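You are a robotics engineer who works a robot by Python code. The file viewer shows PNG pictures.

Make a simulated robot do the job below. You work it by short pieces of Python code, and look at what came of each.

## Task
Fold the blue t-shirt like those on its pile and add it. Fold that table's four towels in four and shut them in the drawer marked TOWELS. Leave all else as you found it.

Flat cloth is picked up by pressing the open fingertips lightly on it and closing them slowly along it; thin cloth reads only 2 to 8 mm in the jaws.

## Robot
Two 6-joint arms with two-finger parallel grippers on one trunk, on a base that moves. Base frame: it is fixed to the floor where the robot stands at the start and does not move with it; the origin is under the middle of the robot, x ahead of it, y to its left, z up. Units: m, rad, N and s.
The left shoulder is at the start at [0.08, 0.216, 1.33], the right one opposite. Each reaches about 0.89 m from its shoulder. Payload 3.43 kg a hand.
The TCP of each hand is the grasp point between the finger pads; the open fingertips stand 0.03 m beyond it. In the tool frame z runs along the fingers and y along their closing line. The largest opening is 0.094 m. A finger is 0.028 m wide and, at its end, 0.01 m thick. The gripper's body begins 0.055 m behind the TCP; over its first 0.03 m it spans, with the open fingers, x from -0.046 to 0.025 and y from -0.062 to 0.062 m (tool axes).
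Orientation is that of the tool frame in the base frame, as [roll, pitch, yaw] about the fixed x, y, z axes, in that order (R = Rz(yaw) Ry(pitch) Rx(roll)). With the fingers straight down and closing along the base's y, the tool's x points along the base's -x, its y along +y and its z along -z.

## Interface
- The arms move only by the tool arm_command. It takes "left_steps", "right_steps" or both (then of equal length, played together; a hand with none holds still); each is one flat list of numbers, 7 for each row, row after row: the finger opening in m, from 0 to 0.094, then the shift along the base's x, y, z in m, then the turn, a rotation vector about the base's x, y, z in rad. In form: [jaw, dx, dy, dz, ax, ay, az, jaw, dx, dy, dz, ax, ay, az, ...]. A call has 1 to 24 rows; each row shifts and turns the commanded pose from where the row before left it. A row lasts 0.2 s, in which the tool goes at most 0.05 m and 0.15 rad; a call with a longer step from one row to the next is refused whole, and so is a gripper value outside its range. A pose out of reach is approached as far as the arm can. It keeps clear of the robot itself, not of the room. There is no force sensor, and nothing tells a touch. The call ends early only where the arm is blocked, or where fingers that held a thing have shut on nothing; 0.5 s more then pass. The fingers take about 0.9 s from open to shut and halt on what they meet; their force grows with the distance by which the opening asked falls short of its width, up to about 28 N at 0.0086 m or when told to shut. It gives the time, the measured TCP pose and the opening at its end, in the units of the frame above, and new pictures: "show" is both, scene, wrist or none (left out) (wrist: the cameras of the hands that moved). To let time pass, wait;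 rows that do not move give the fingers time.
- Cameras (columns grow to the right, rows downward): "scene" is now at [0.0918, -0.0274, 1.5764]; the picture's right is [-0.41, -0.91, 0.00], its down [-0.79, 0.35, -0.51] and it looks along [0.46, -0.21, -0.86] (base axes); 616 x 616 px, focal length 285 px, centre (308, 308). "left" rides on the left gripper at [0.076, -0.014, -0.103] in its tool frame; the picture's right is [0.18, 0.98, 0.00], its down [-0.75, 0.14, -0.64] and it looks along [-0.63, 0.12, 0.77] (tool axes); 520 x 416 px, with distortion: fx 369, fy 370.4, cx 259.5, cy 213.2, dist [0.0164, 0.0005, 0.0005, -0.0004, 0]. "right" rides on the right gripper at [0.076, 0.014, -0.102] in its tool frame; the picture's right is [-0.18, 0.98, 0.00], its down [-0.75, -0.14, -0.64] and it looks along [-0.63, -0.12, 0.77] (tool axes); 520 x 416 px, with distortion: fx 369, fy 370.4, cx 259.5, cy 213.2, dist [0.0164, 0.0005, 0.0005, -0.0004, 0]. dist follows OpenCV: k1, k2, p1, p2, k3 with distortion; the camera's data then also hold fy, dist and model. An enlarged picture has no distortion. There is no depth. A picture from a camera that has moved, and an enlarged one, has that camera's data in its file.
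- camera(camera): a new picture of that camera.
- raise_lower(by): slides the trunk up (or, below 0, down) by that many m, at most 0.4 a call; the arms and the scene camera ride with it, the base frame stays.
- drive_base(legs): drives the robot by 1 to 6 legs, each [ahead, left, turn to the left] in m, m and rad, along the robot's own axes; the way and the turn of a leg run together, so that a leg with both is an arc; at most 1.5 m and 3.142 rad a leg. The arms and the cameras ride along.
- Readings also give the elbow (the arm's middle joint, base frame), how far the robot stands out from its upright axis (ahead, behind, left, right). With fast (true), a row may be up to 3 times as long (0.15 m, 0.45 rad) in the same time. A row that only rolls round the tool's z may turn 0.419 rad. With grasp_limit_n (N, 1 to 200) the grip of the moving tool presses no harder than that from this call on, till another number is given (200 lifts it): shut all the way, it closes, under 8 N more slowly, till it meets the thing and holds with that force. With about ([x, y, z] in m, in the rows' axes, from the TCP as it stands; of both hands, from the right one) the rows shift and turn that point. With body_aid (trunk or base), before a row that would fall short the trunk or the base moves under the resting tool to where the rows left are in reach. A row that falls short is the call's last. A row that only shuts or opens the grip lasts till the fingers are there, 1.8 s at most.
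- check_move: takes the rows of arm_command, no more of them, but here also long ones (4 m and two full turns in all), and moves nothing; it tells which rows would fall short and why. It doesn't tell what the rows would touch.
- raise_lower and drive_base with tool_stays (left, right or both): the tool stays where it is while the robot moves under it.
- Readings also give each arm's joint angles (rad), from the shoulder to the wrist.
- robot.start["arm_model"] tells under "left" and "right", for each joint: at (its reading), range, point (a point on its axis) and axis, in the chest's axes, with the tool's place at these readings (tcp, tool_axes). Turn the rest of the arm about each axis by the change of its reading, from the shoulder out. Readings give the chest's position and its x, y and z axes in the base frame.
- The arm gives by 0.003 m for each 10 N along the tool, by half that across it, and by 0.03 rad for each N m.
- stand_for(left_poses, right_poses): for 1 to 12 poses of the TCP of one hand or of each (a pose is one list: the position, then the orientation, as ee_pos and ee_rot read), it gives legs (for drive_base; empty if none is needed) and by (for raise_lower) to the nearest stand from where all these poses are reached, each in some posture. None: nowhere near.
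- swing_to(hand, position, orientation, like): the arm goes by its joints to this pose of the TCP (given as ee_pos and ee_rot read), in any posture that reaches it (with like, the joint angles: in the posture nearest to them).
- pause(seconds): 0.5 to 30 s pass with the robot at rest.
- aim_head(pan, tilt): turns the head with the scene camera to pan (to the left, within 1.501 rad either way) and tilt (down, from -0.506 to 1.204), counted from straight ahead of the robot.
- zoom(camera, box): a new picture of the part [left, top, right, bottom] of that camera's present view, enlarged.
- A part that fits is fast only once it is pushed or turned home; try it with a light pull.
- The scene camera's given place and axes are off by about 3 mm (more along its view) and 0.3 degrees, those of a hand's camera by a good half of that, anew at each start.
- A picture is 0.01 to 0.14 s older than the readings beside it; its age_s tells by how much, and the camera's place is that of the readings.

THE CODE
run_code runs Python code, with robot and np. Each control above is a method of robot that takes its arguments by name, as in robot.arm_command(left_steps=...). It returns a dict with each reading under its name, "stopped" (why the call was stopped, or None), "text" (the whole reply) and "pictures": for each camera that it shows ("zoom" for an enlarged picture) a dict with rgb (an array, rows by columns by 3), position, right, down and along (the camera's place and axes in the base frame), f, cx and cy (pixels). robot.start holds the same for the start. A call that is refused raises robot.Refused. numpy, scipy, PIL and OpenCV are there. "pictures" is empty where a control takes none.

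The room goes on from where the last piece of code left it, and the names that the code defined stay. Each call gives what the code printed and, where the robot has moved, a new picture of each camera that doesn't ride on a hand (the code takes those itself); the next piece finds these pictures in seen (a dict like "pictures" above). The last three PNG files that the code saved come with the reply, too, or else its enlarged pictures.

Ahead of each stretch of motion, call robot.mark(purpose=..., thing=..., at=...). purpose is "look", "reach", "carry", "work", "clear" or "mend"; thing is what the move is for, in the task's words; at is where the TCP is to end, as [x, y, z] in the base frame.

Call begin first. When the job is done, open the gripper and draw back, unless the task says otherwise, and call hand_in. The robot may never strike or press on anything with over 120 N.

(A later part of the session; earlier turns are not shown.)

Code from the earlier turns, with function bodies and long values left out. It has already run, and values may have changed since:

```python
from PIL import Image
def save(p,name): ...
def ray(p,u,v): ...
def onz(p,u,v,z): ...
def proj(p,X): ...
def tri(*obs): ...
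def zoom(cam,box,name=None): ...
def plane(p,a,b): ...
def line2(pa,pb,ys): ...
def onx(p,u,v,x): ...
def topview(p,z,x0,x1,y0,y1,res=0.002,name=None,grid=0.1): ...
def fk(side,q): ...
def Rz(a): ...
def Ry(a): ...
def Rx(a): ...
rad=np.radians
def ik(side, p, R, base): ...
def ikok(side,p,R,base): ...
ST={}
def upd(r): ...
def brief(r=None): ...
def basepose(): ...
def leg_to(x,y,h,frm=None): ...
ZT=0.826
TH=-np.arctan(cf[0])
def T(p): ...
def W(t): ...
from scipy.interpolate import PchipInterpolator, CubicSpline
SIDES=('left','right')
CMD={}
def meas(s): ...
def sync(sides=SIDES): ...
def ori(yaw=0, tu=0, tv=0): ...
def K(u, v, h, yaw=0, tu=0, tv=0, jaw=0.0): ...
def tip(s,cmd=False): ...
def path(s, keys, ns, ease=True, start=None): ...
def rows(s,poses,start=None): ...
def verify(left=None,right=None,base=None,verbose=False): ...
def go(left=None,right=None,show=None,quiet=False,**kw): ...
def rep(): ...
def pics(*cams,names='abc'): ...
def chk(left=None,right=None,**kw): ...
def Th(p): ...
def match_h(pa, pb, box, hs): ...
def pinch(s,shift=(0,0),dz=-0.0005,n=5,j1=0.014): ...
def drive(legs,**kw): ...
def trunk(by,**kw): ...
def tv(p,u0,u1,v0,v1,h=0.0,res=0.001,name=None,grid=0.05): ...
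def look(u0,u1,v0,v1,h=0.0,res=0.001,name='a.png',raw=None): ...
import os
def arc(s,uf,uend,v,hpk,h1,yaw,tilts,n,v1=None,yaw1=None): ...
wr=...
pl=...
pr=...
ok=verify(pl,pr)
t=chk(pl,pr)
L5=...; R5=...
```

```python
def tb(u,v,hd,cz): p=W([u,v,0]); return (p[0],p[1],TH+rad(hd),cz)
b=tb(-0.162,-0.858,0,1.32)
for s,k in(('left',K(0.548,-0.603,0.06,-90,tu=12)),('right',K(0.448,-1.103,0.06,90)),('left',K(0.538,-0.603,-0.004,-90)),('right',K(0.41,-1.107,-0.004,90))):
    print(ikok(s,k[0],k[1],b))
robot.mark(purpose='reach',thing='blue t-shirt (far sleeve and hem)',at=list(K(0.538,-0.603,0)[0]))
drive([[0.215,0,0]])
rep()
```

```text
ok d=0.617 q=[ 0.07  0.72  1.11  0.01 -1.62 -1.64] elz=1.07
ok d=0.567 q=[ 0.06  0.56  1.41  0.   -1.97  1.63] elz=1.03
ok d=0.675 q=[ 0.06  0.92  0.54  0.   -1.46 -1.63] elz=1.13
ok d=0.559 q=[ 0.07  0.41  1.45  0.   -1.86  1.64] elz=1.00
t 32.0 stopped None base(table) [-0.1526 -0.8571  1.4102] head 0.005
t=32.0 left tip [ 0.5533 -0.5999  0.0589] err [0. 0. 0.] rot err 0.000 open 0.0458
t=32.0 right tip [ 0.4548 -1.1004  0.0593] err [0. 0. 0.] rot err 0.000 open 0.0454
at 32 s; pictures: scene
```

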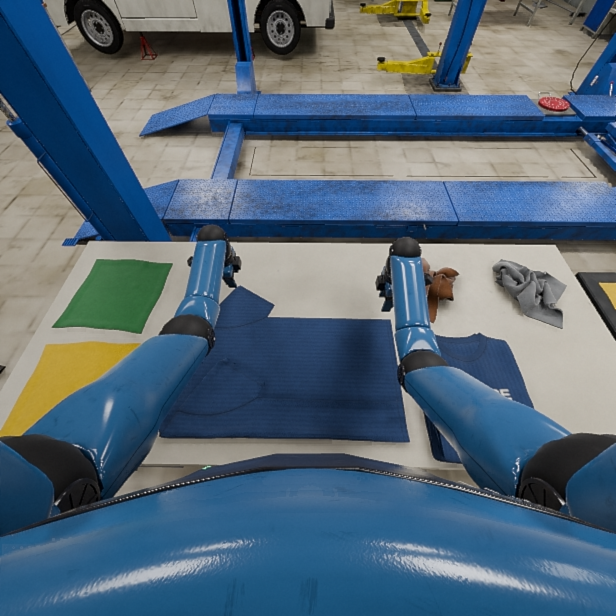

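```python
trunk(-0.08,tool_stays='both'); rep()
L6,R6=wr()
z=look(0.0,0.7,-1.25,-0.3,raw='b.png')
```

```text
t 33.8 stopped None chest z 1.3304
t=33.8 left tip [ 0.5515 -0.5999  0.0605] err [0. 0. 0.] rot err 0.000 open 0.0458
t=33.8 right tip [ 0.4535 -1.1004  0.061 ] err [0. 0. 0.] rot err 0.000 open 0.0454
at 34 s; pictures: scene, c.png, b.png, a.png
```

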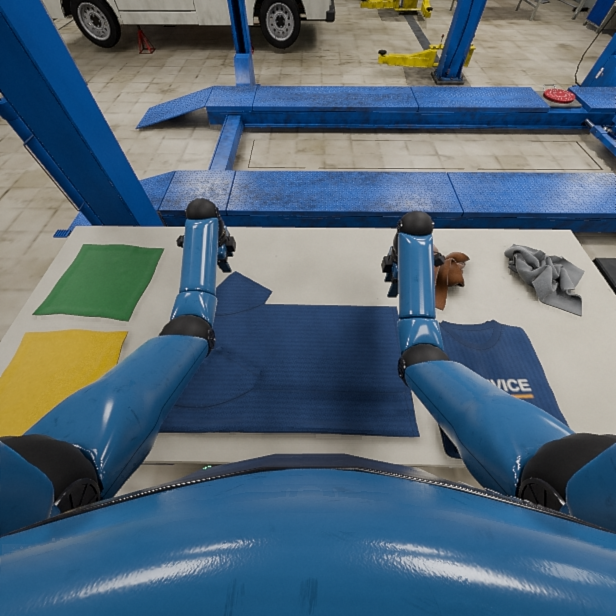

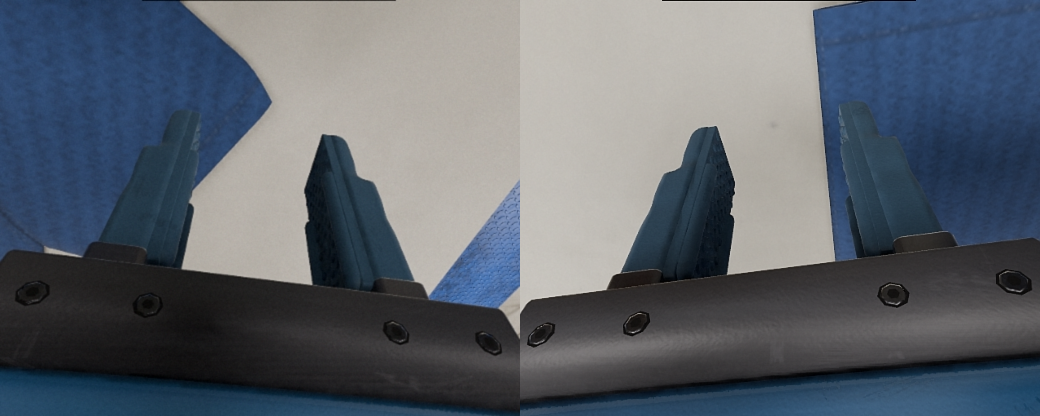

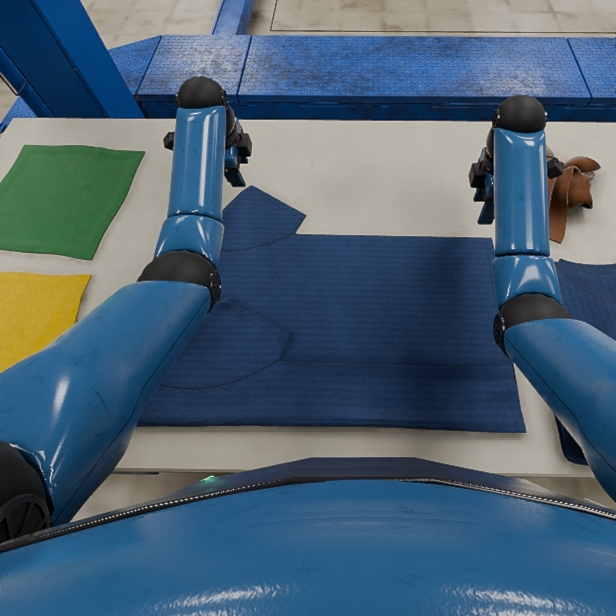

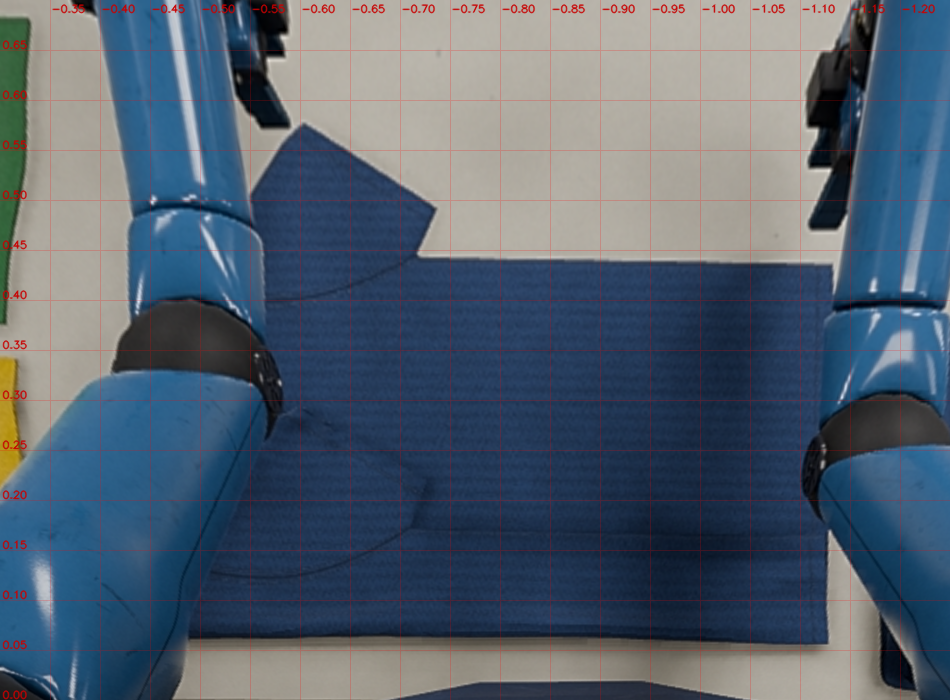

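```python
a=Th(onz(L6,272,102,ZT)); b=Th(onz(R6,813-520,10,ZT)); print(a,b)
lu,lv=a[0]-0.040,a[1]-0.012; ru,rv=b[0]-0.031,b[1]+0.021
pl=path('left',[K(lu,lv,0.012,-90,jaw=0.045),K(lu,lv,-0.004,-90,jaw=0.045)],[4,3])
pr=path('right',[K(ru,rv,0.012,90,jaw=0.045),K(ru,rv,-0.004,90,jaw=0.045)],[4,3])
ok=verify(pl,pr); t=chk(pl,pr)
if ok and 'short' not in t:
    go(pl,pr); wr('a.png')
    e=[meas(s)[0][2]-CMD[s][0][2] for s in SIDES]; print(e)
```

```text
[ 0.5726 -0.6048  0.    ] [ 0.43   -1.1359  0.    ]
left 7 rows, max step 0.018 turn 0.059 | last ok d=0.668 q=[ 0.03  0.85  0.65  0.   -1.5  -1.61] elz=1.12
right 7 rows, max step 0.027 turn 0.002 | last ok d=0.548 q=[ 0.09  0.35  1.5   0.   -1.86  1.66] elz=1.00
check: every row is in reach
t=36.0 left tip [ 0.5328 -0.6167 -0.0032] err [0.0001 0.     0.0008] rot err 0.005 open 0.0448
t=36.0 right tip [ 0.3985 -1.1153 -0.0031] err [-0.0004 -0.0004  0.0009] rot err 0.005 open 0.0454
[np.float64(0.0008000000000000229), np.float64(0.0009000000000000119)]
at 36 s; pictures: scene, a.png
```

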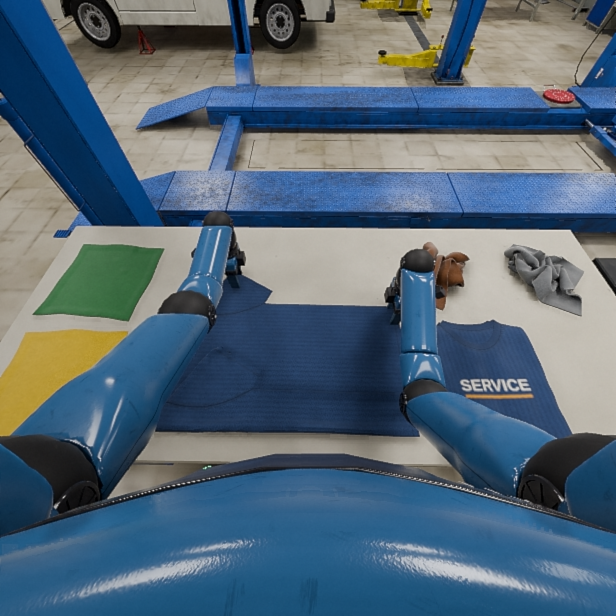

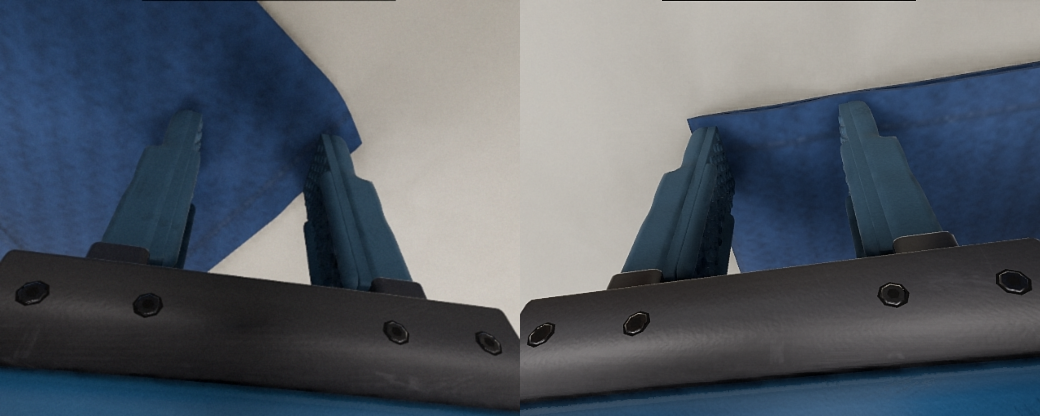

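```python
robot.mark(purpose='work',thing='blue t-shirt (fold far side)',at=list(K(0.15,lv,0.022)[0]))
go(pinch('left',(-0.019,0)),pinch('right',(-0.019,0)))
if min(ST['left_opening'],ST['right_opening'])>0.003:
    pl=arc('left',0.327,0.150,lv,0.145,0.022,-90,[0,6,24,30,28],18,v1=lv+0.004)
    pr=arc('right',0.318,0.267,rv,0.055,0.016,90,[0,3,10,16,20],18,v1=rv+0.002)
    ok=verify(pl,pr); t=chk(pl,pr)
    if ok and 'short' not in t: go(pl,pr)
z=look(0.0,0.7,-1.25,-0.3,raw='b.png'); L7,R7=wr()
```

```text
t=38.0 left tip [ 0.514  -0.6163 -0.0033] err [0.0002 0.0004 0.0012] rot err 0.006 open 0.0054
t=38.0 right tip [ 0.3802 -1.1149 -0.003 ] err [-0.     -0.0001  0.0015] rot err 0.007 open 0.0058
left 18 rows, max step 0.033 turn 0.089 | last ok d=0.300 q=[ 0.23 -0.68  2.46  0.11 -1.31 -1.81] elz=1.02
     (4, "BAD['wrist'] d=0.522 q=[ 0.05  0.49  1.63  0.01 -2.   -1.62] elz=1.03")
     (5, "BAD['wrist'] d=0.478 q=[ 0.05  0.41  1.81  0.01 -2.04 -1.62] elz=1.01")
     (6, "BAD['wrist'] d=0.431 q=[ 0.06  0.31  2.    0.02 -2.04 -1.62] elz=1.00")
     (7, "BAD['wrist'] d=0.385 q=[ 0.07  0.21  2.17  0.03 -2.02 -1.63] elz=0.98")
     (12, "BAD['elbow'] d=0.259 q=[ 0.15 -0.35  2.59  0.08 -1.72 -1.69] elz=0.98")
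     (13, "BAD['elbow'] d=0.257 q=[ 0.17 -0.46  2.6   0.09 -1.62 -1.72] elz=0.99")
     (14, "BAD['elbow'] d=0.262 q=[ 0.19 -0.55  2.58  0.1  -1.52 -1.75] elz=1.00")
right 18 rows, max step 0.011 turn 0.032 | last ok d=0.377 q=[ 0.16 -0.21  2.2  -0.05 -1.64  1.71] elz=0.97
check: left hand would fall short: row 6 (row 6: joint 5 at its end (1 is at the shoulder); short by 0.023 m and 0.035 rad; another posture of the arm reaches the last pose; with body_aid the robot looks for a place from which the rows are in reach)
at 38 s; pictures: scene, b.png, a.png, c.png
```

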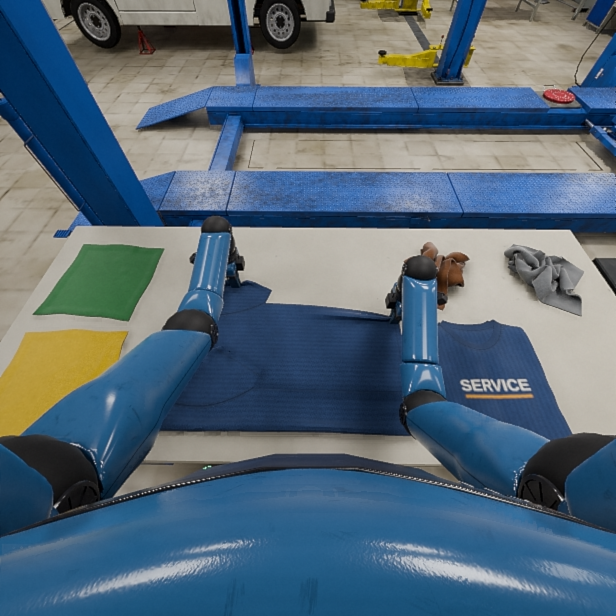

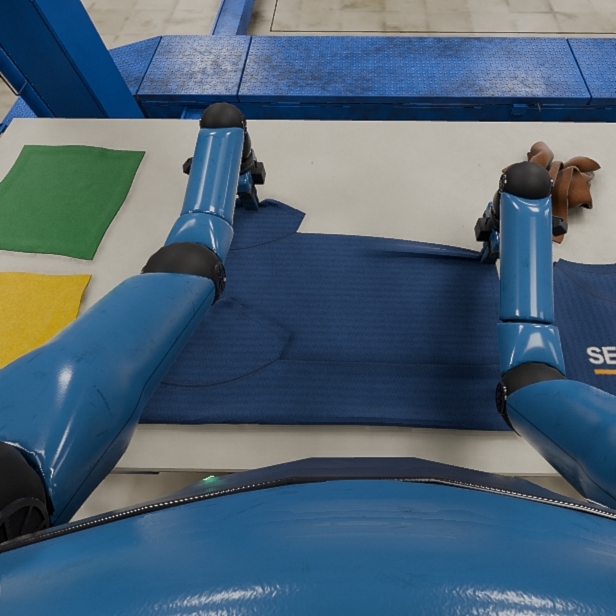

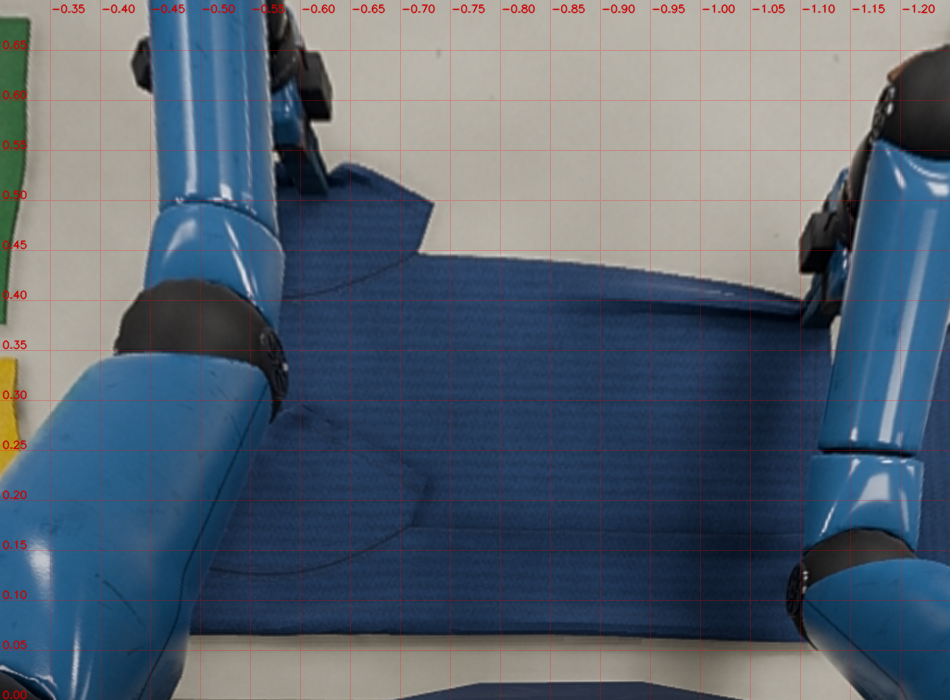

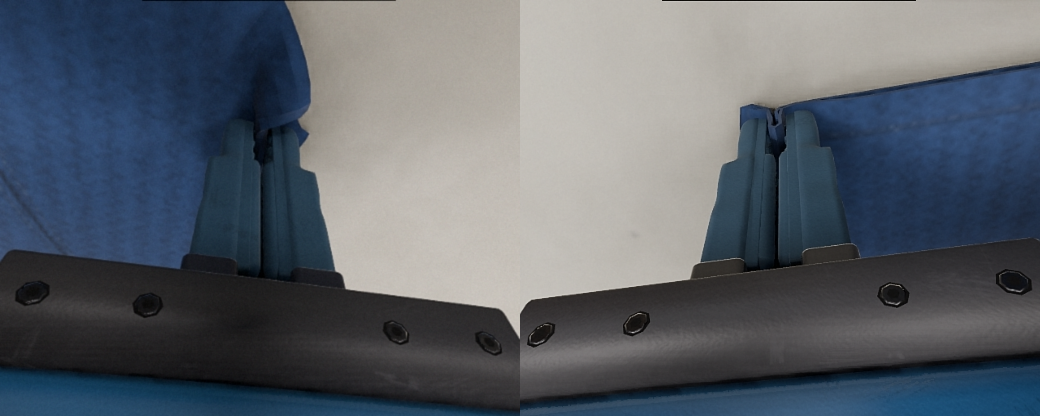

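```python
pl=arc('left',0.33,0.153,lv,0.13,0.022,-90,[0,13,25,20,18],18,v1=lv+0.004)
pr=arc('right',0.32,0.270,rv,0.055,0.016,90,[0,4,10,16,20],18,v1=rv+0.002)
ok=verify(pl,pr); t=chk(pl,pr)
if ok and 'short' not in t:
    go(pl,pr)
    z=look(0.0,0.7,-1.25,-0.3,raw='b.png'); L7,R7=wr()
```

```text
left 18 rows, max step 0.031 turn 0.063 | last ok d=0.305 q=[ 0.17 -0.53  2.44  0.05 -1.61 -1.74] elz=1.00
right 18 rows, max step 0.011 turn 0.026 | last ok d=0.379 q=[ 0.16 -0.21  2.19 -0.05 -1.64  1.71] elz=0.97
check: every row is in reach
t=42.7 left tip [ 0.155  -0.6126  0.0214] err [ 0.002   0.0002 -0.0006] rot err 0.002 open 0.0038
t=42.7 right tip [ 0.2709 -1.1123  0.0148] err [ 0.001   0.0006 -0.0012] rot err 0.002 open 0.0054
at 43 s; pictures: scene, b.png, a.png, c.png
```

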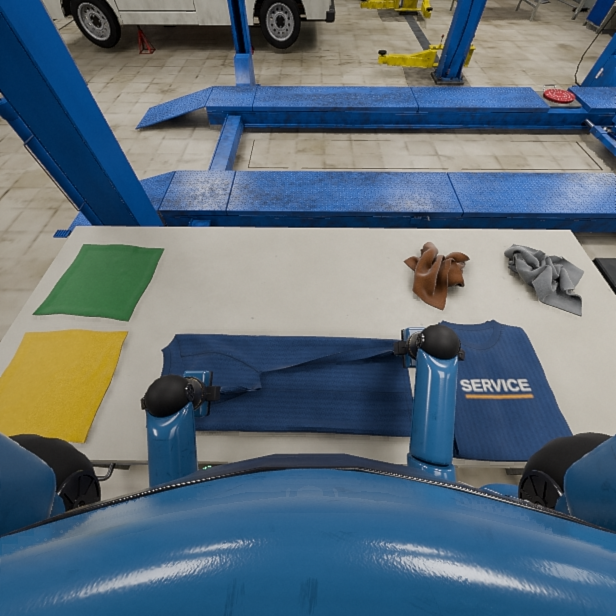

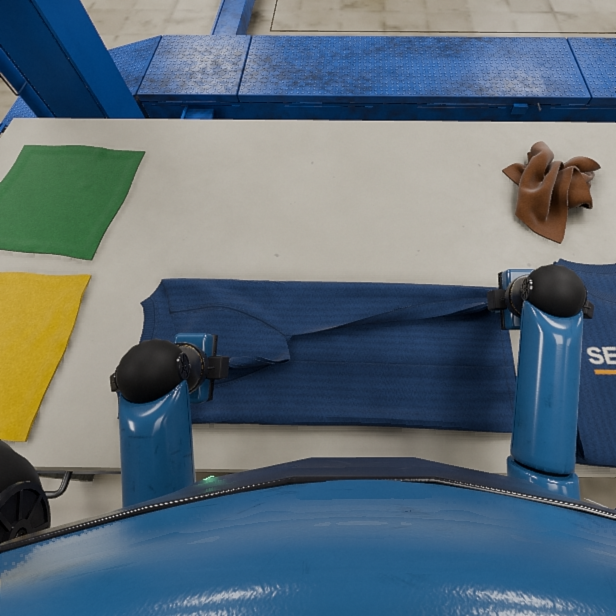

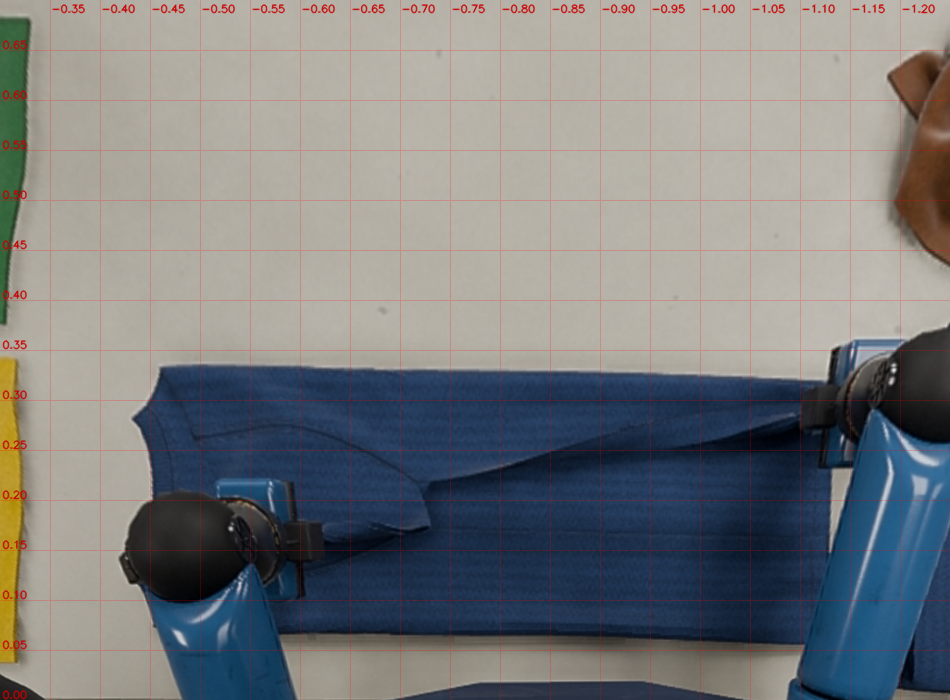

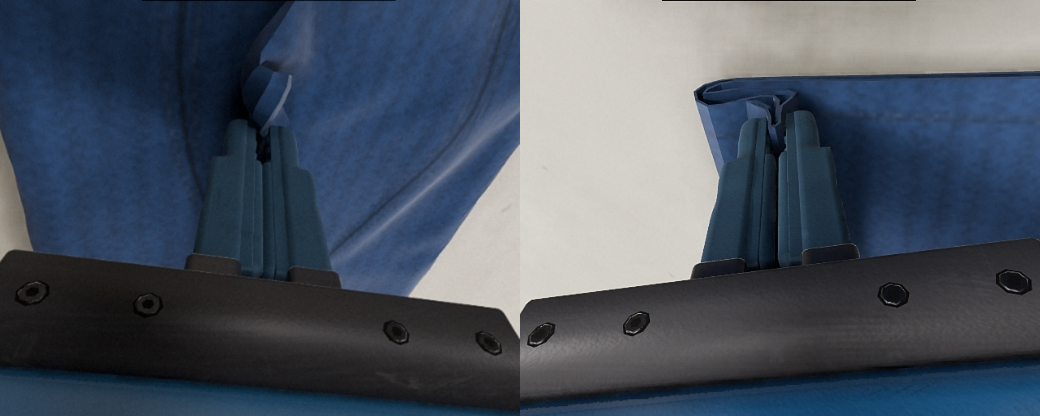

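```python
a=tip('left',True); b=tip('right',True)
pl=path('left',[K(a[0]-0.006,a[1],0.021,-90,tu=13,jaw=0.03),K(a[0]-0.018,a[1],0.019,-90,tu=8,jaw=0.04),K(a[0]-0.066,a[1],0.020,-90,tu=5,jaw=0.045)],[2,2,4])
pr=path('right',[K(b[0]-0.006,b[1],0.016,90,tu=14,jaw=0.03),K(b[0]-0.018,b[1],0.014,90,tu=9,jaw=0.04),K(b[0]-0.075,b[1],0.016,90,tu=5,jaw=0.045)],[2,2,4])
ok=verify(pl,pr); t=chk(pl,pr)
if ok and 'short' not in t:
    robot.mark(purpose='clear',thing='blue t-shirt',at=list(pl[-1][0]+[0,0,0.06]))
    go(pl,pr); trunk(0.06)
    z=look(0.0,0.7,-1.25,-0.3,raw='b.png'); L7,R7=wr()
```

```text
left 8 rows, max step 0.015 turn 0.049 | last ok d=0.290 q=[ 0.19 -0.57  2.49  0.02 -1.84 -1.76] elz=1.01
right 8 rows, max step 0.018 turn 0.059 | last ok d=0.358 q=[ 0.17 -0.24  2.26 -0.02 -1.94  1.73] elz=0.97
check: every row is in reach
t=45.3 left tip [ 0.0886 -0.6128  0.0196] err [ 0.0015  0.0001 -0.0004] rot err 0.007 open 0.0458
t=45.3 right tip [ 0.1968 -1.1127  0.015 ] err [ 0.0018  0.0002 -0.001 ] rot err 0.003 open 0.0458
t 46.6 stopped None chest z 1.3899
at 47 s; pictures: scene, b.png, a.png, c.png
```

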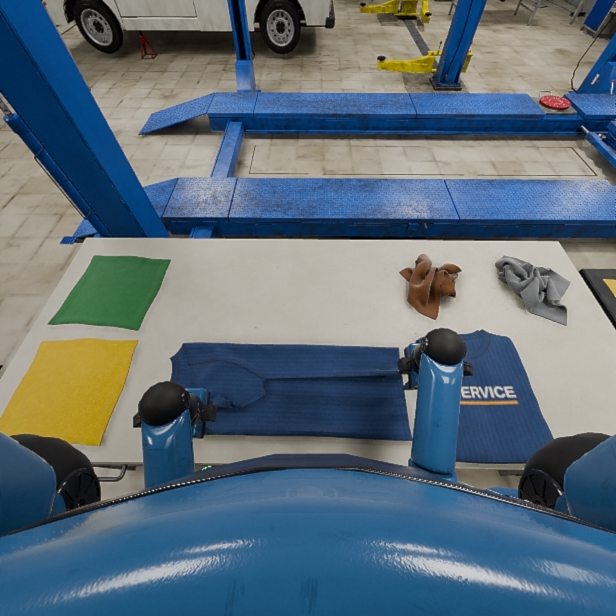

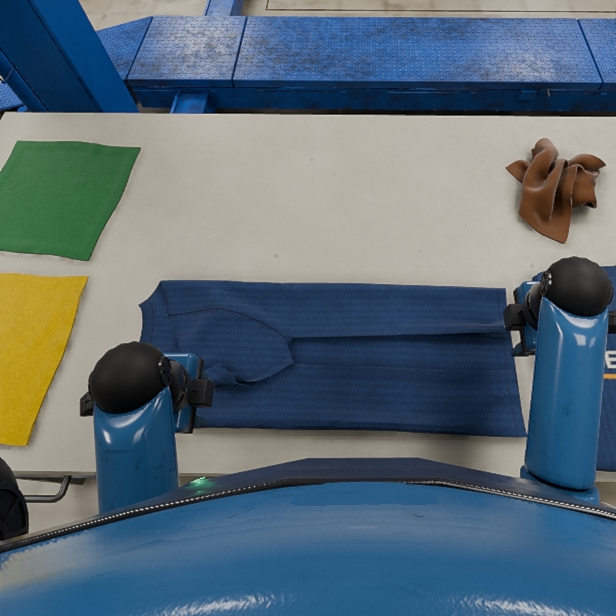

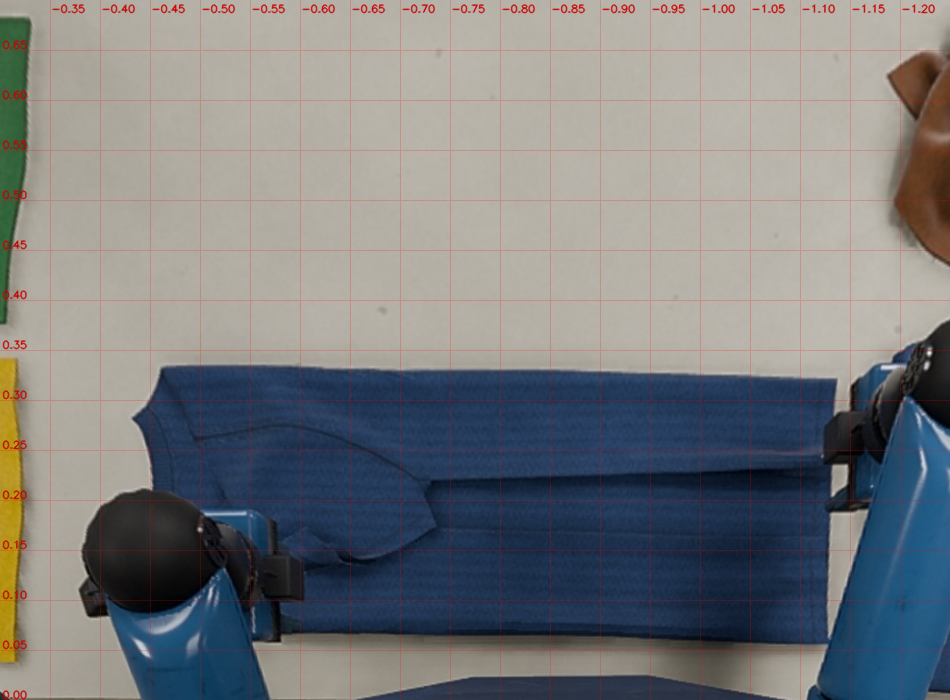

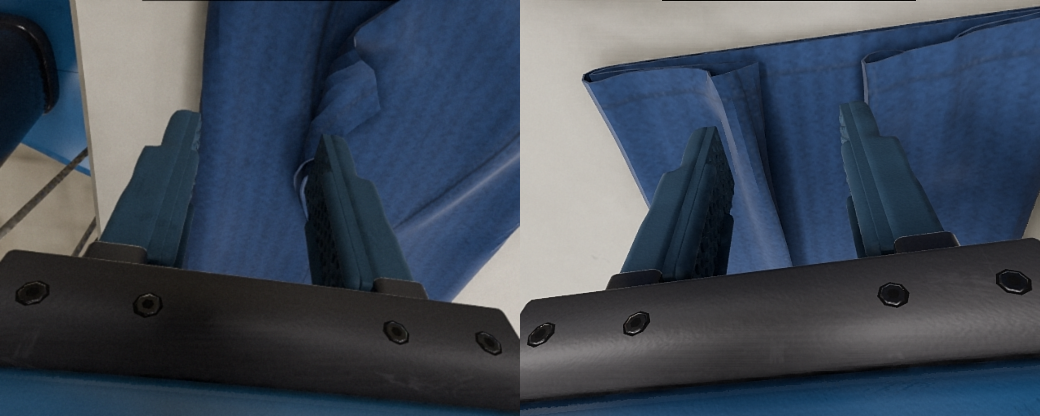

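```python
zoom('left',[200,0,450,200],'a.png'); zoom('right',[50,0,350,240],'b.png'); zoom('scene',[165,335,285,455],'c.png');
```

```text
at 47 s; pictures: a.png, b.png, c.png
```

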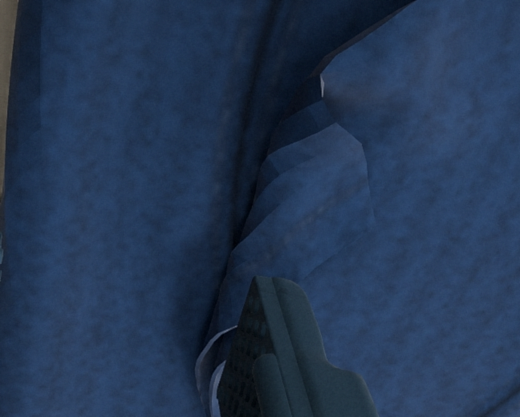

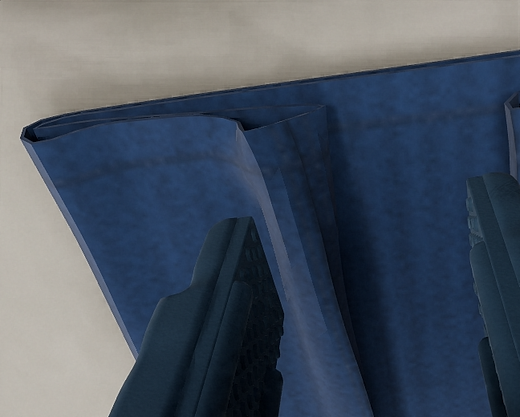

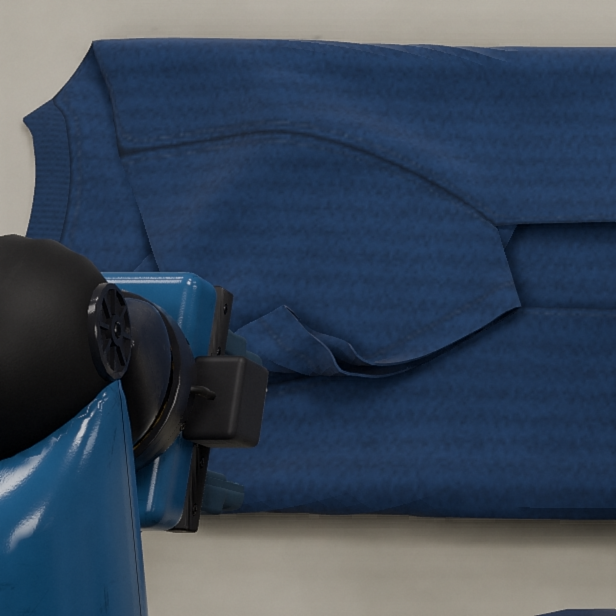

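```python
def segd(p1,q1,p2,q2):
    t=np.linspace(0,1,15)[:,None]; A=p1+(q1-p1)*t; B=p2+(q2-p2)*t
    return np.linalg.norm(A[:,None]-B[None],axis=2).min()
def chain(s,k,base):
    q,d,el=ik(s,k[0],k[1],base)
    if q is None: return None
    sg=1 if s=='left' else -1
    S=Rz(base[2])@np.array([0.0797,0.2156*sg,0])+[base[0],base[1],base[3]]
    return [S,el,k[0]-0.205*k[1][:,2],k[0]-0.04*k[1][:,2]]
def clear(kl,kr,base):
    a=chain('left',kl,base); b=chain('right',kr,base)
    if a is None or b is None: return -1
    return min(segd(a[i],a[i+1],b[j],b[j+1]) for i in range(3) for j in range(3))
def emu(k,base):
    # pose as it would be, relative to the robot, at another stand
    b0=basepose(); M=Rz(b0[2]-base[2])
    return (M@(k[0]-[base[0],base[1],base[3]])+[b0[0],b0[1],b0[3]],M@k[1],k[2])
for hd,ur,cz in((-45,-0.22,1.43),(-55,-0.23,1.43),(-45,-0.22,1.47)):
    b=tb(ur,0,hd,cz); print('---',hd,ur,cz)
    for dv,h,tvv,tu in((-0.38,0,0,0),(-0.35,0,0,0),(-0.23,0.17,-10,12),(-0.11,0.025,-20,0),(-0.05,0.025,-8,0)):
        kl=K(0.297,dv,h,-180,tu=tu,tv=tvv); kr=K(0.085,dv,h,0,tu=tu,tv=tvv)
        print(dv,h,'L',ikok('left',*kl[:2],b)[:62],'| R',ikok('right',*kr[:2],b)[:62],'| clr %.3f'%clear(kl,kr,b))
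```

```text
--- -45 -0.22 1.43
-0.38 0 L ok d=0.677 q=[-0.21  0.76  0.51  0.   -1.26 -2.15] elz=1.19 | R ok d=0.571 q=[-0.38  0.23  1.38  0.   -1.61  0.4 ] elz=1.09 | clr 0.184
-0.35 0 L ok d=0.656 q=[-0.18  0.6   0.79  0.   -1.4  -2.18] elz=1.15 | R ok d=0.563 q=[-0.45  0.19  1.43 -0.   -1.62  0.34] elz=1.08 | clr 0.178
-0.23 0.17 L ok d=0.438 q=[-0.05  0.18  1.97 -0.04 -1.88 -2.34] elz=1.08 | R ok d=0.410 q=[-0.84  0.09  2.08  0.2  -1.97  0.02] elz=1.07 | clr 0.154
-0.11 0.025 L ok d=0.489 q=[ 0.4  -0.07  1.77  0.32 -1.57 -2.73] elz=1.07 | R ok d=0.567 q=[-1.21  0.23  1.41  0.32 -1.78 -0.37] elz=1.09 | clr 0.081
-0.05 0.025 L ok d=0.477 q=[ 0.43 -0.08  1.82  0.13 -1.69 -2.77] elz=1.07 | R ok d=0.563 q=[-1.23  0.25  1.43  0.13 -1.73 -0.43] elz=1.09 | clr 0.074
--- -55 -0.23 1.43
-0.38 0 L ok d=0.649 q=[-0.    0.56  0.86  0.   -1.42 -2.18] elz=1.14 | R ok d=0.609 q=[-0.56  0.38  1.16  0.   -1.54  0.4 ] elz=1.11 | clr 0.177
-0.35 0 L ok d=0.629 q=[ 0.03  0.47  1.02  0.   -1.49 -2.21] elz=1.12 | R ok d=0.601 q=[-0.61  0.34  1.22 -0.   -1.56  0.35] elz=1.10 | clr 0.172
-0.23 0.17 L ok d=0.413 q=[ 0.19  0.1   2.07 -0.02 -1.9  -2.4 ] elz=1.07 | R ok d=0.449 q=[-0.96  0.21  1.93  0.19 -1.92  0.07] elz=1.08 | clr 0.146
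-0.11 0.025 L ok d=0.478 q=[ 0.68 -0.11  1.81  0.33 -1.6  -2.83] elz=1.07 | R ok d=0.594 q=[-1.3   0.34  1.26  0.33 -1.71 -0.32] elz=1.10 | clr 0.059
-0.05 0.025 L ok d=0.467 q=[ 0.72 -0.12  1.86  0.14 -1.71 -2.88] elz=1.07 | R ok d=0.590 q=[-1.33  0.35  1.28  0.13 -1.68 -0.36] elz=1.10 | clr 0.052
--- -45 -0.22 1.47
-0.38 0 L FAR 0.699 | R ok d=0.598 q=[-0.38  0.24  1.23  0.   -1.48  0.4 ] elz=1.13 | clr -1.000
-0.35 0 L ok d=0.679 q=[-0.18  0.71  0.45  0.   -1.16 -2.18] elz=1.22 | R ok d=0.590 q=[-0.45  0.21  1.28 -0.   -1.49  0.34] elz=1.12 | clr 0.185
-0.23 0.17 L ok d=0.459 q=[-0.05  0.13  1.89 -0.03 -1.76 -2.34] elz=1.12 | R ok d=0.432 q=[-0.84  0.05  2.    0.19 -1.84 -0.  ] elz=1.11 | clr 0.155
-0.11 0.025 L ok d=0.519 q=[ 0.4  -0.06  1.64  0.32 -1.45 -2.77] elz=1.11 | R ok d=0.593 q=[-1.21  0.25  1.26  0.32 -1.65 -0.42] elz=1.13 | clr 0.083
-0.05 0.025 L ok d=0.507 q=[ 0.43 -0.08  1.69  0.13 -1.57 -2.79] elz=1.11 | R ok d=0.589 q=[-1.23  0.26  1.29  0.13 -1.6  -0.45] elz=1.13 | clr 0.075
at 47 s; pictures: none, as the robot has not moved
```

```python
for hd,ur,cz in((0,-0.22,1.41),(-15,-0.22,1.41),(-25,-0.22,1.41),(-35,-0.22,1.41),(-35,-0.2,1.41),(-45,-0.2,1.41),(-60,-0.2,1.41)):
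    b=tb(ur,0,hd,cz); out=[]
    for dv in np.arange(-0.46,0.0,0.04):
        kl=K(0.297,dv,0.0,-180); kr=K(0.085,dv,0.0,0)
        o=ikok('left',*kl[:2],b)[:2]=='ok' and ikok('right',*kr[:2],b)[:2]=='ok'
        out.append('%.2f:%s'%(dv,'%.3f'%clear(kl,kr,b) if o else '  -  '))
    print(hd,ur,' '.join(out))
# emulate with the robot's own check
b=tb(-0.22,0,-35,1.39)
for dv in (-0.33,-0.2,-0.16,-0.12,-0.08):
    kl=K(0.297,dv,0.0,-180); kr=K(0.085,dv,0.0,0)
    el=path('left',[emu(kl,b)],[6]); er=path('right',[emu(kr,b)],[6]); print(dv,clear(kl,kr,b)); chk(el,er)
```

```text
0 -0.22 -0.46:  -   -0.42:  -   -0.38:  -   -0.34:  -   -0.30:  -   -0.26:  -   -0.22:  -   -0.18:  -   -0.14:0.142 -0.10:0.129 -0.06:0.116 -0.02:0.102
-15 -0.22 -0.46:  -   -0.42:  -   -0.38:  -   -0.34:  -   -0.30:  -   -0.26:  -   -0.22:0.159 -0.18:0.149 -0.14:0.139 -0.10:0.128 -0.06:0.115 -0.02:0.101
-25 -0.22 -0.46:  -   -0.42:  -   -0.38:  -   -0.34:  -   -0.30:0.176 -0.26:0.166 -0.22:0.157 -0.18:0.148 -0.14:0.138 -0.10:0.127 -0.06:0.113 -0.02:0.097
-35 -0.22 -0.46:  -   -0.42:  -   -0.38:  -   -0.34:0.179 -0.30:0.171 -0.26:0.163 -0.22:0.155 -0.18:0.146 -0.14:0.135 -0.10:0.122 -0.06:0.107 -0.02:0.089
-35 -0.2 -0.46:  -   -0.42:  -   -0.38:  -   -0.34:0.180 -0.30:0.174 -0.26:0.167 -0.22:0.159 -0.18:0.151 -0.14:0.140 -0.10:0.128 -0.06:0.112 -0.02:0.094
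-45 -0.2 -0.46:  -   -0.42:  -   -0.38:0.184 -0.34:0.178 -0.30:0.172 -0.26:0.165 -0.22:0.157 -0.18:0.147 -0.14:0.135 -0.10:0.120 -0.06:0.101 -0.02:0.080
-60 -0.2 -0.46:0.189 -0.42:0.184 -0.38:0.178 -0.34:0.173 -0.30:0.166 -0.26:0.157 -0.22:0.147 -0.18:0.134 -0.14:0.117 -0.10:0.097 -0.06:0.073 -0.02:0.045
-0.33 0.17475690692147416
check: every row is in reach
-0.2 0.1509375715706102
check: every row is in reach
-0.16 0.1407230167231039
check: every row is in reach
-0.12 0.12910317783569145
check: every row is in reach
-0.08 0.11477708550744958
check: every row is in reach
at 47 s; pictures: scene
```

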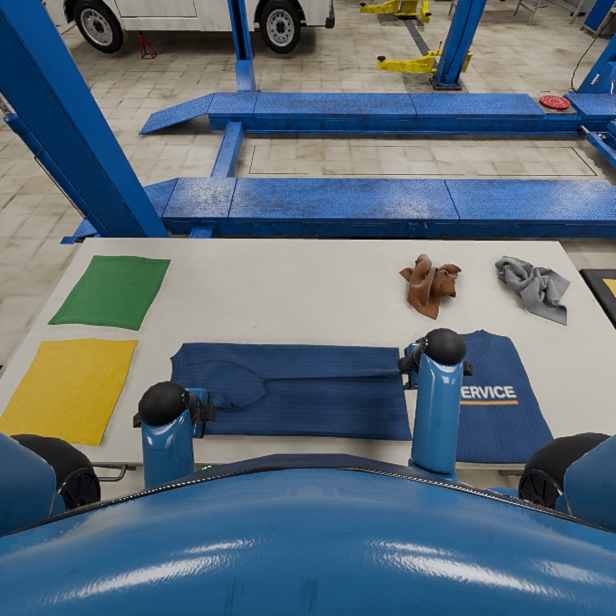

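```python
for cz in (1.39,1.42):
    b=tb(-0.215,0,-40,cz); print('---',cz)
    for dv,h,tvv,tu in((-0.35,0,0,0),(-0.33,0.04,0,3),(-0.28,0.10,-4,12),(-0.22,0.17,-8,20),(-0.18,0.10,-5,12),(-0.14,0.028,-5,0),(-0.08,0.028,0,0)):
        kl=K(0.297,dv,h,-180,tu=tu,tv=tvv); kr=K(0.085,dv,h,0,tu=tu,tv=tvv)
        print(dv,h,'L',ikok('left',*kl[:2],b)[:62],'| R',ikok('right',*kr[:2],b)[:62],'| clr %.3f'%clear(kl,kr,b))
```

```text
--- 1.39
-0.35 0 L ok d=0.649 q=[-0.28  0.64  0.86  0.   -1.5  -2.16] elz=1.12 | R ok d=0.518 q=[-0.36  0.12  1.64  0.   -1.77  0.34] elz=1.04 | clr 0.177
-0.33 0.04 L ok d=0.609 q=[-0.28  0.53  1.16 -0.04 -1.67 -2.17] elz=1.10 | R ok d=0.480 q=[-0.4   0.09  1.81 -0.02 -1.85  0.3 ] elz=1.03 | clr 0.175
-0.28 0.1 L ok d=0.517 q=[-0.26  0.34  1.65 -0.13 -1.81 -2.23] elz=1.06 | R ok d=0.407 q=[-0.56  0.01  2.09  0.04 -1.88  0.15] elz=1.03 | clr 0.168
-0.22 0.17 L ok d=0.419 q=[-0.21  0.21  2.05 -0.2  -1.92 -2.35] elz=1.04 | R ok d=0.347 q=[-0.8   0.01  2.3   0.19 -1.97 -0.02] elz=1.03 | clr 0.152
-0.18 0.1 L ok d=0.447 q=[-0.11  0.13  1.94 -0.09 -1.86 -2.38] elz=1.04 | R ok d=0.408 q=[-0.87  0.01  2.09  0.13 -1.9  -0.13] elz=1.03 | clr 0.147
-0.14 0.028 L ok d=0.493 q=[ 0.06  0.11  1.75  0.07 -1.8  -2.48] elz=1.03 | R ok d=0.493 q=[-0.95  0.11  1.75  0.09 -1.88 -0.23] elz=1.03 | clr 0.129
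-0.08 0.028 L ok d=0.475 q=[ 0.14  0.05  1.83  0.   -1.87 -2.59] elz=1.03 | R ok d=0.502 q=[-1.04  0.14  1.72 -0.   -1.85 -0.35] elz=1.04 | clr 0.112
--- 1.42
-0.35 0 L ok d=0.665 q=[-0.28  0.68  0.69  0.   -1.37 -2.16] elz=1.16 | R ok d=0.538 q=[-0.36  0.12  1.55 -0.   -1.67  0.34] elz=1.07 | clr 0.180
-0.33 0.04 L ok d=0.624 q=[-0.28  0.54  1.06 -0.04 -1.57 -2.17] elz=1.13 | R ok d=0.498 q=[-0.4   0.08  1.73 -0.02 -1.76  0.3 ] elz=1.06 | clr 0.176
-0.28 0.1 L ok d=0.531 q=[-0.26  0.32  1.58 -0.13 -1.72 -2.22] elz=1.09 | R ok d=0.425 q=[-0.56 -0.02  2.02  0.04 -1.78  0.15] elz=1.06 | clr 0.169
-0.22 0.17 L ok d=0.433 q=[-0.21  0.17  1.99 -0.19 -1.83 -2.33] elz=1.07 | R ok d=0.363 q=[-0.8  -0.04  2.25  0.18 -1.87 -0.04] elz=1.06 | clr 0.154
-0.18 0.1 L ok d=0.463 q=[-0.11  0.1   1.88 -0.09 -1.77 -2.37] elz=1.06 | R ok d=0.426 q=[-0.87 -0.02  2.02  0.12 -1.8  -0.14] elz=1.06 | clr 0.149
-0.14 0.028 L ok d=0.512 q=[ 0.06  0.1   1.67  0.07 -1.71 -2.49] elz=1.06 | R ok d=0.512 q=[-0.95  0.09  1.67  0.09 -1.79 -0.23] elz=1.06 | clr 0.128
-0.08 0.028 L ok d=0.495 q=[ 0.14  0.03  1.75  0.   -1.78 -2.59] elz=1.06 | R ok d=0.520 q=[-1.04  0.13  1.63  0.   -1.76 -0.35] elz=1.07 | clr 0.112
at 47 s; pictures: none, as the robot has not moved
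```

```python
def goto(u,v,hd,**kw):
    b=tb(u,v,hd,0); return drive([leg_to(*b[:3])],**kw)
robot.mark(purpose='reach',thing='blue t-shirt (hem corners)',at=list(K(0.295,-1.10,0)[0]))
goto(-0.22,-0.755,-40); rep()
pl=path('left',[K(0.295,-1.10,0.04,-180,jaw=0.05)],[12])
pr=path('right',[K(0.083,-1.097,0.04,0,jaw=0.05)],[12])
ok=verify(pl,pr); t=chk(pl,pr); print(min(clear(a,b,basepose()) for a,b in zip(pl,pr)))
if ok and 'short' not in t:
    go(pl,pr); L8,R8=wr()
```

```text
t 49.1 stopped None base(table) [-0.2192 -0.7559  1.3897] head -0.705
t=49.1 left tip [ 0.125  -0.7296  0.0798] err [0. 0. 0.] rot err 0.000 open 0.0458
t=49.1 right tip [-0.1195 -1.1786  0.0751] err [0. 0. 0.] rot err 0.000 open 0.0458
left 12 rows, max step 0.037 turn 0.078 | last ok d=0.625 q=[-0.26  0.6   1.06  0.   -1.65 -2.17] elz=1.11
right 12 rows, max step 0.020 turn 0.078 | last ok d=0.494 q=[-0.39  0.14  1.75  0.   -1.89  0.32] elz=1.04
check: every row is in reach
0.17326229067216473
t=51.9 left tip [ 0.2943 -1.0992  0.0402] err [-0.0007  0.0007  0.0002] rot err 0.005 open 0.0486
t=51.9 right tip [ 0.0828 -1.0963  0.0398] err [-0.0002  0.0006 -0.0002] rot err 0.004 open 0.0486
at 52 s; pictures: scene, c.png
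```

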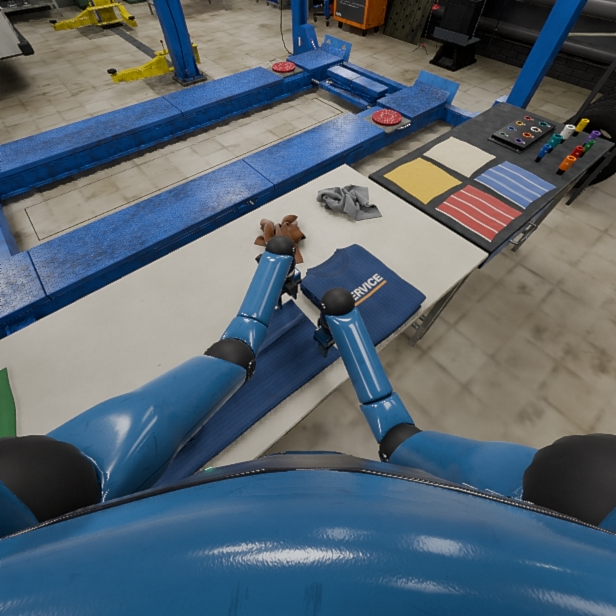

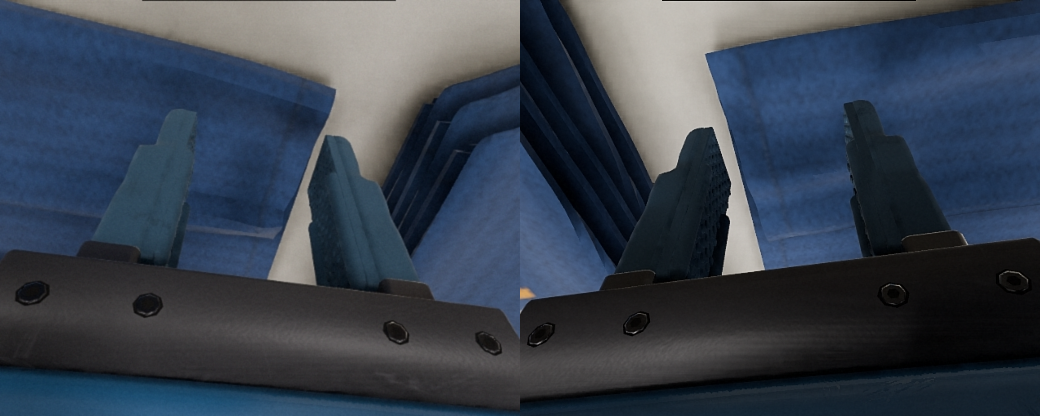

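```python
a=Th(onz(L8,335,90,ZT+0.004)); b=Th(onz(R8,707-520,53,ZT+0.004)); print(a,b, Th(onz(L8,305,180,ZT+0.004)), Th(onz(R8,735-520,150,ZT+0.004)))
lu,lv=a[0]-0.027,a[1]+0.035; ru,rv=b[0]+0.027,b[1]+0.034
pl=path('left',[K(lu,lv,0.014,-180,jaw=0.05),K(lu,lv,-0.003,-180,jaw=0.05)],[2,3])
pr=path('right',[K(ru,rv,0.014,0,jaw=0.05),K(ru,rv,-0.003,0,jaw=0.05)],[2,3])
ok=verify(pl,pr); t=chk(pl,pr)
if ok and 'short' not in t:
    go(pl,pr); wr('a.png')
```

```text
[ 0.3115 -1.1312  0.004 ] [ 0.0495 -1.1224  0.004 ] [ 0.2597 -1.1306  0.004 ] [ 0.0982 -1.123   0.004 ]
left 5 rows, max step 0.016 turn 0.000 | last ok d=0.638 q=[-0.28  0.58  0.95  0.   -1.53 -2.16] elz=1.11
right 5 rows, max step 0.016 turn 0.000 | last ok d=0.514 q=[-0.4   0.1   1.66  0.   -1.76  0.3 ] elz=1.03
check: every row is in reach
t=53.4 left tip [ 0.2838 -1.0956 -0.0008] err [-0.0007  0.0007  0.0022] rot err 0.003 open 0.0486
t=53.4 right tip [ 0.0764 -1.0877 -0.001 ] err [-0.0001  0.0006  0.002 ] rot err 0.004 open 0.0486
at 53 s; pictures: scene, a.png
```

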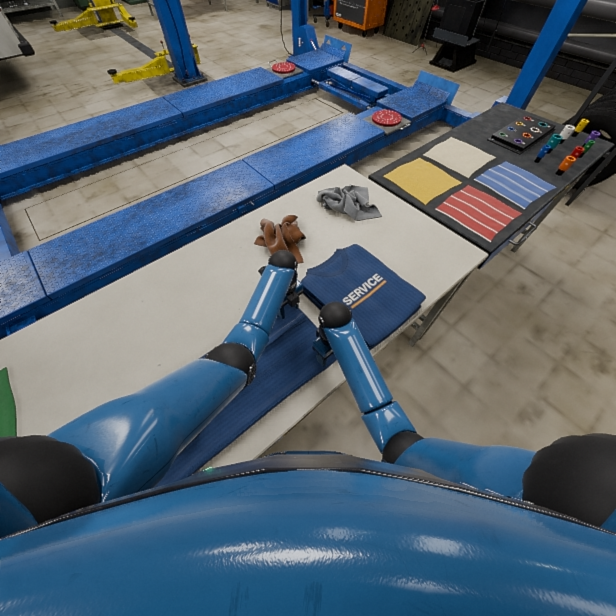

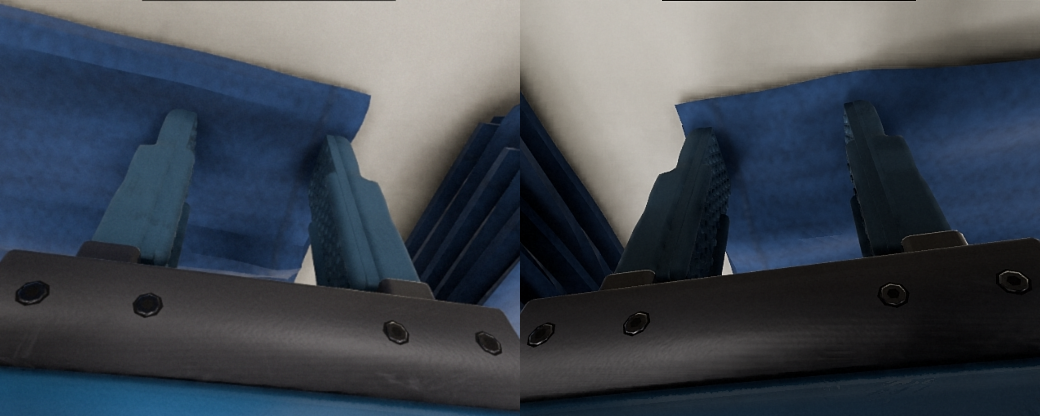

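```python
robot.mark(purpose='work',thing='blue t-shirt (fold hem to collar)',at=list(K(lu,-0.5,0.025)[0]))
go(pinch('left',(0,0.018),dz=0.0003,j1=0.018),pinch('right',(0,0.018),dz=0.0003,j1=0.018))
zoom('left',[160,40,380,216],'a.png'); zoom('right',[140,40,360,216],'b.png');
```

```text
t=55.6 left tip [ 0.2834 -1.0783 -0.0007] err [-0.001  0.     0.002] rot err 0.007 open 0.0083
t=55.6 right tip [ 0.0767 -1.07    0.0002] err [-0.      0.0006  0.0029] rot err 0.009 open 0.0086
at 56 s; pictures: scene, a.png, b.png
```

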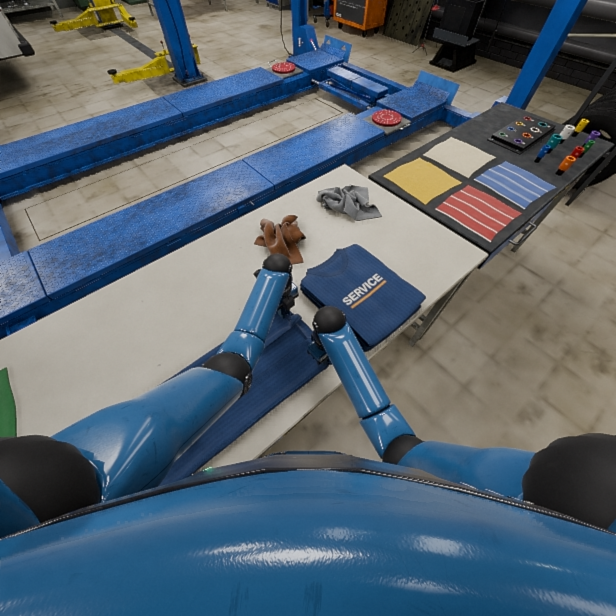

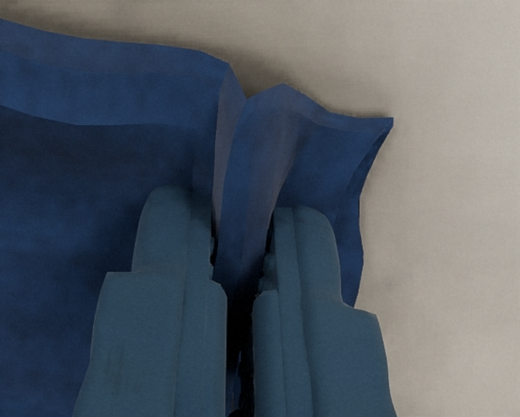

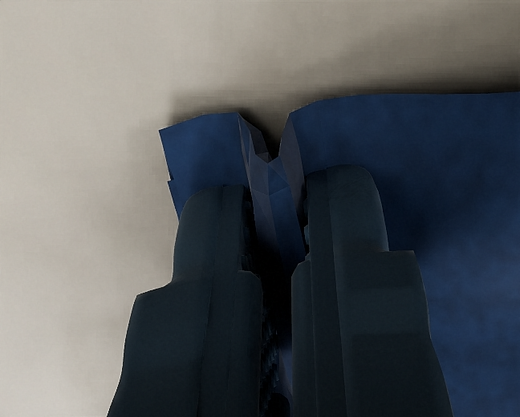

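```python
a=tip('left',True); b=tip('right',True)
pl=path('left',[K(a[0],a[1]+0.035,0.045,-180,tu=3),K(a[0]+0.002,a[1]+0.08,0.11,-180,tu=12,tv=-3),K(a[0]+0.003,a[1]+0.128,0.165,-180,tu=20,tv=-6)],[3,3,3])
pr=path('right',[K(b[0],b[1]+0.034,0.045,0,tu=3),K(b[0]+0.002,b[1]+0.077,0.11,0,tu=12,tv=-3),K(b[0]+0.003,b[1]+0.123,0.165,0,tu=20,tv=-6)],[3,3,3])
ok=verify(pl,pr); t=chk(pl,pr); print(min(clear(x,y,basepose()) for x,y in zip(pl,pr)))
if ok and 'short' not in t:
    go(pl,pr); wr('c.png'); z=look(-0.05,0.5,-1.25,-0.4,raw='b.png')
```

```text
left 9 rows, max step 0.031 turn 0.061 | last ok d=0.405 q=[-0.19  0.16  2.1  -0.22 -1.94 -2.38] elz=1.04
right 9 rows, max step 0.030 turn 0.061 | last ok d=0.352 q=[-0.86  0.01  2.28  0.17 -1.96 -0.08] elz=1.03
check: every row is in reach
0.14224064498642225
t=57.9 left tip [ 0.2871 -0.949   0.1654] err [-0.0004  0.0012  0.0005] rot err 0.003 open 0.0083
t=57.9 right tip [ 0.079  -0.9461  0.1657] err [-0.0005  0.0012  0.0007] rot err 0.003 open 0.0074
at 58 s; pictures: scene, c.png, b.png, a.png
```

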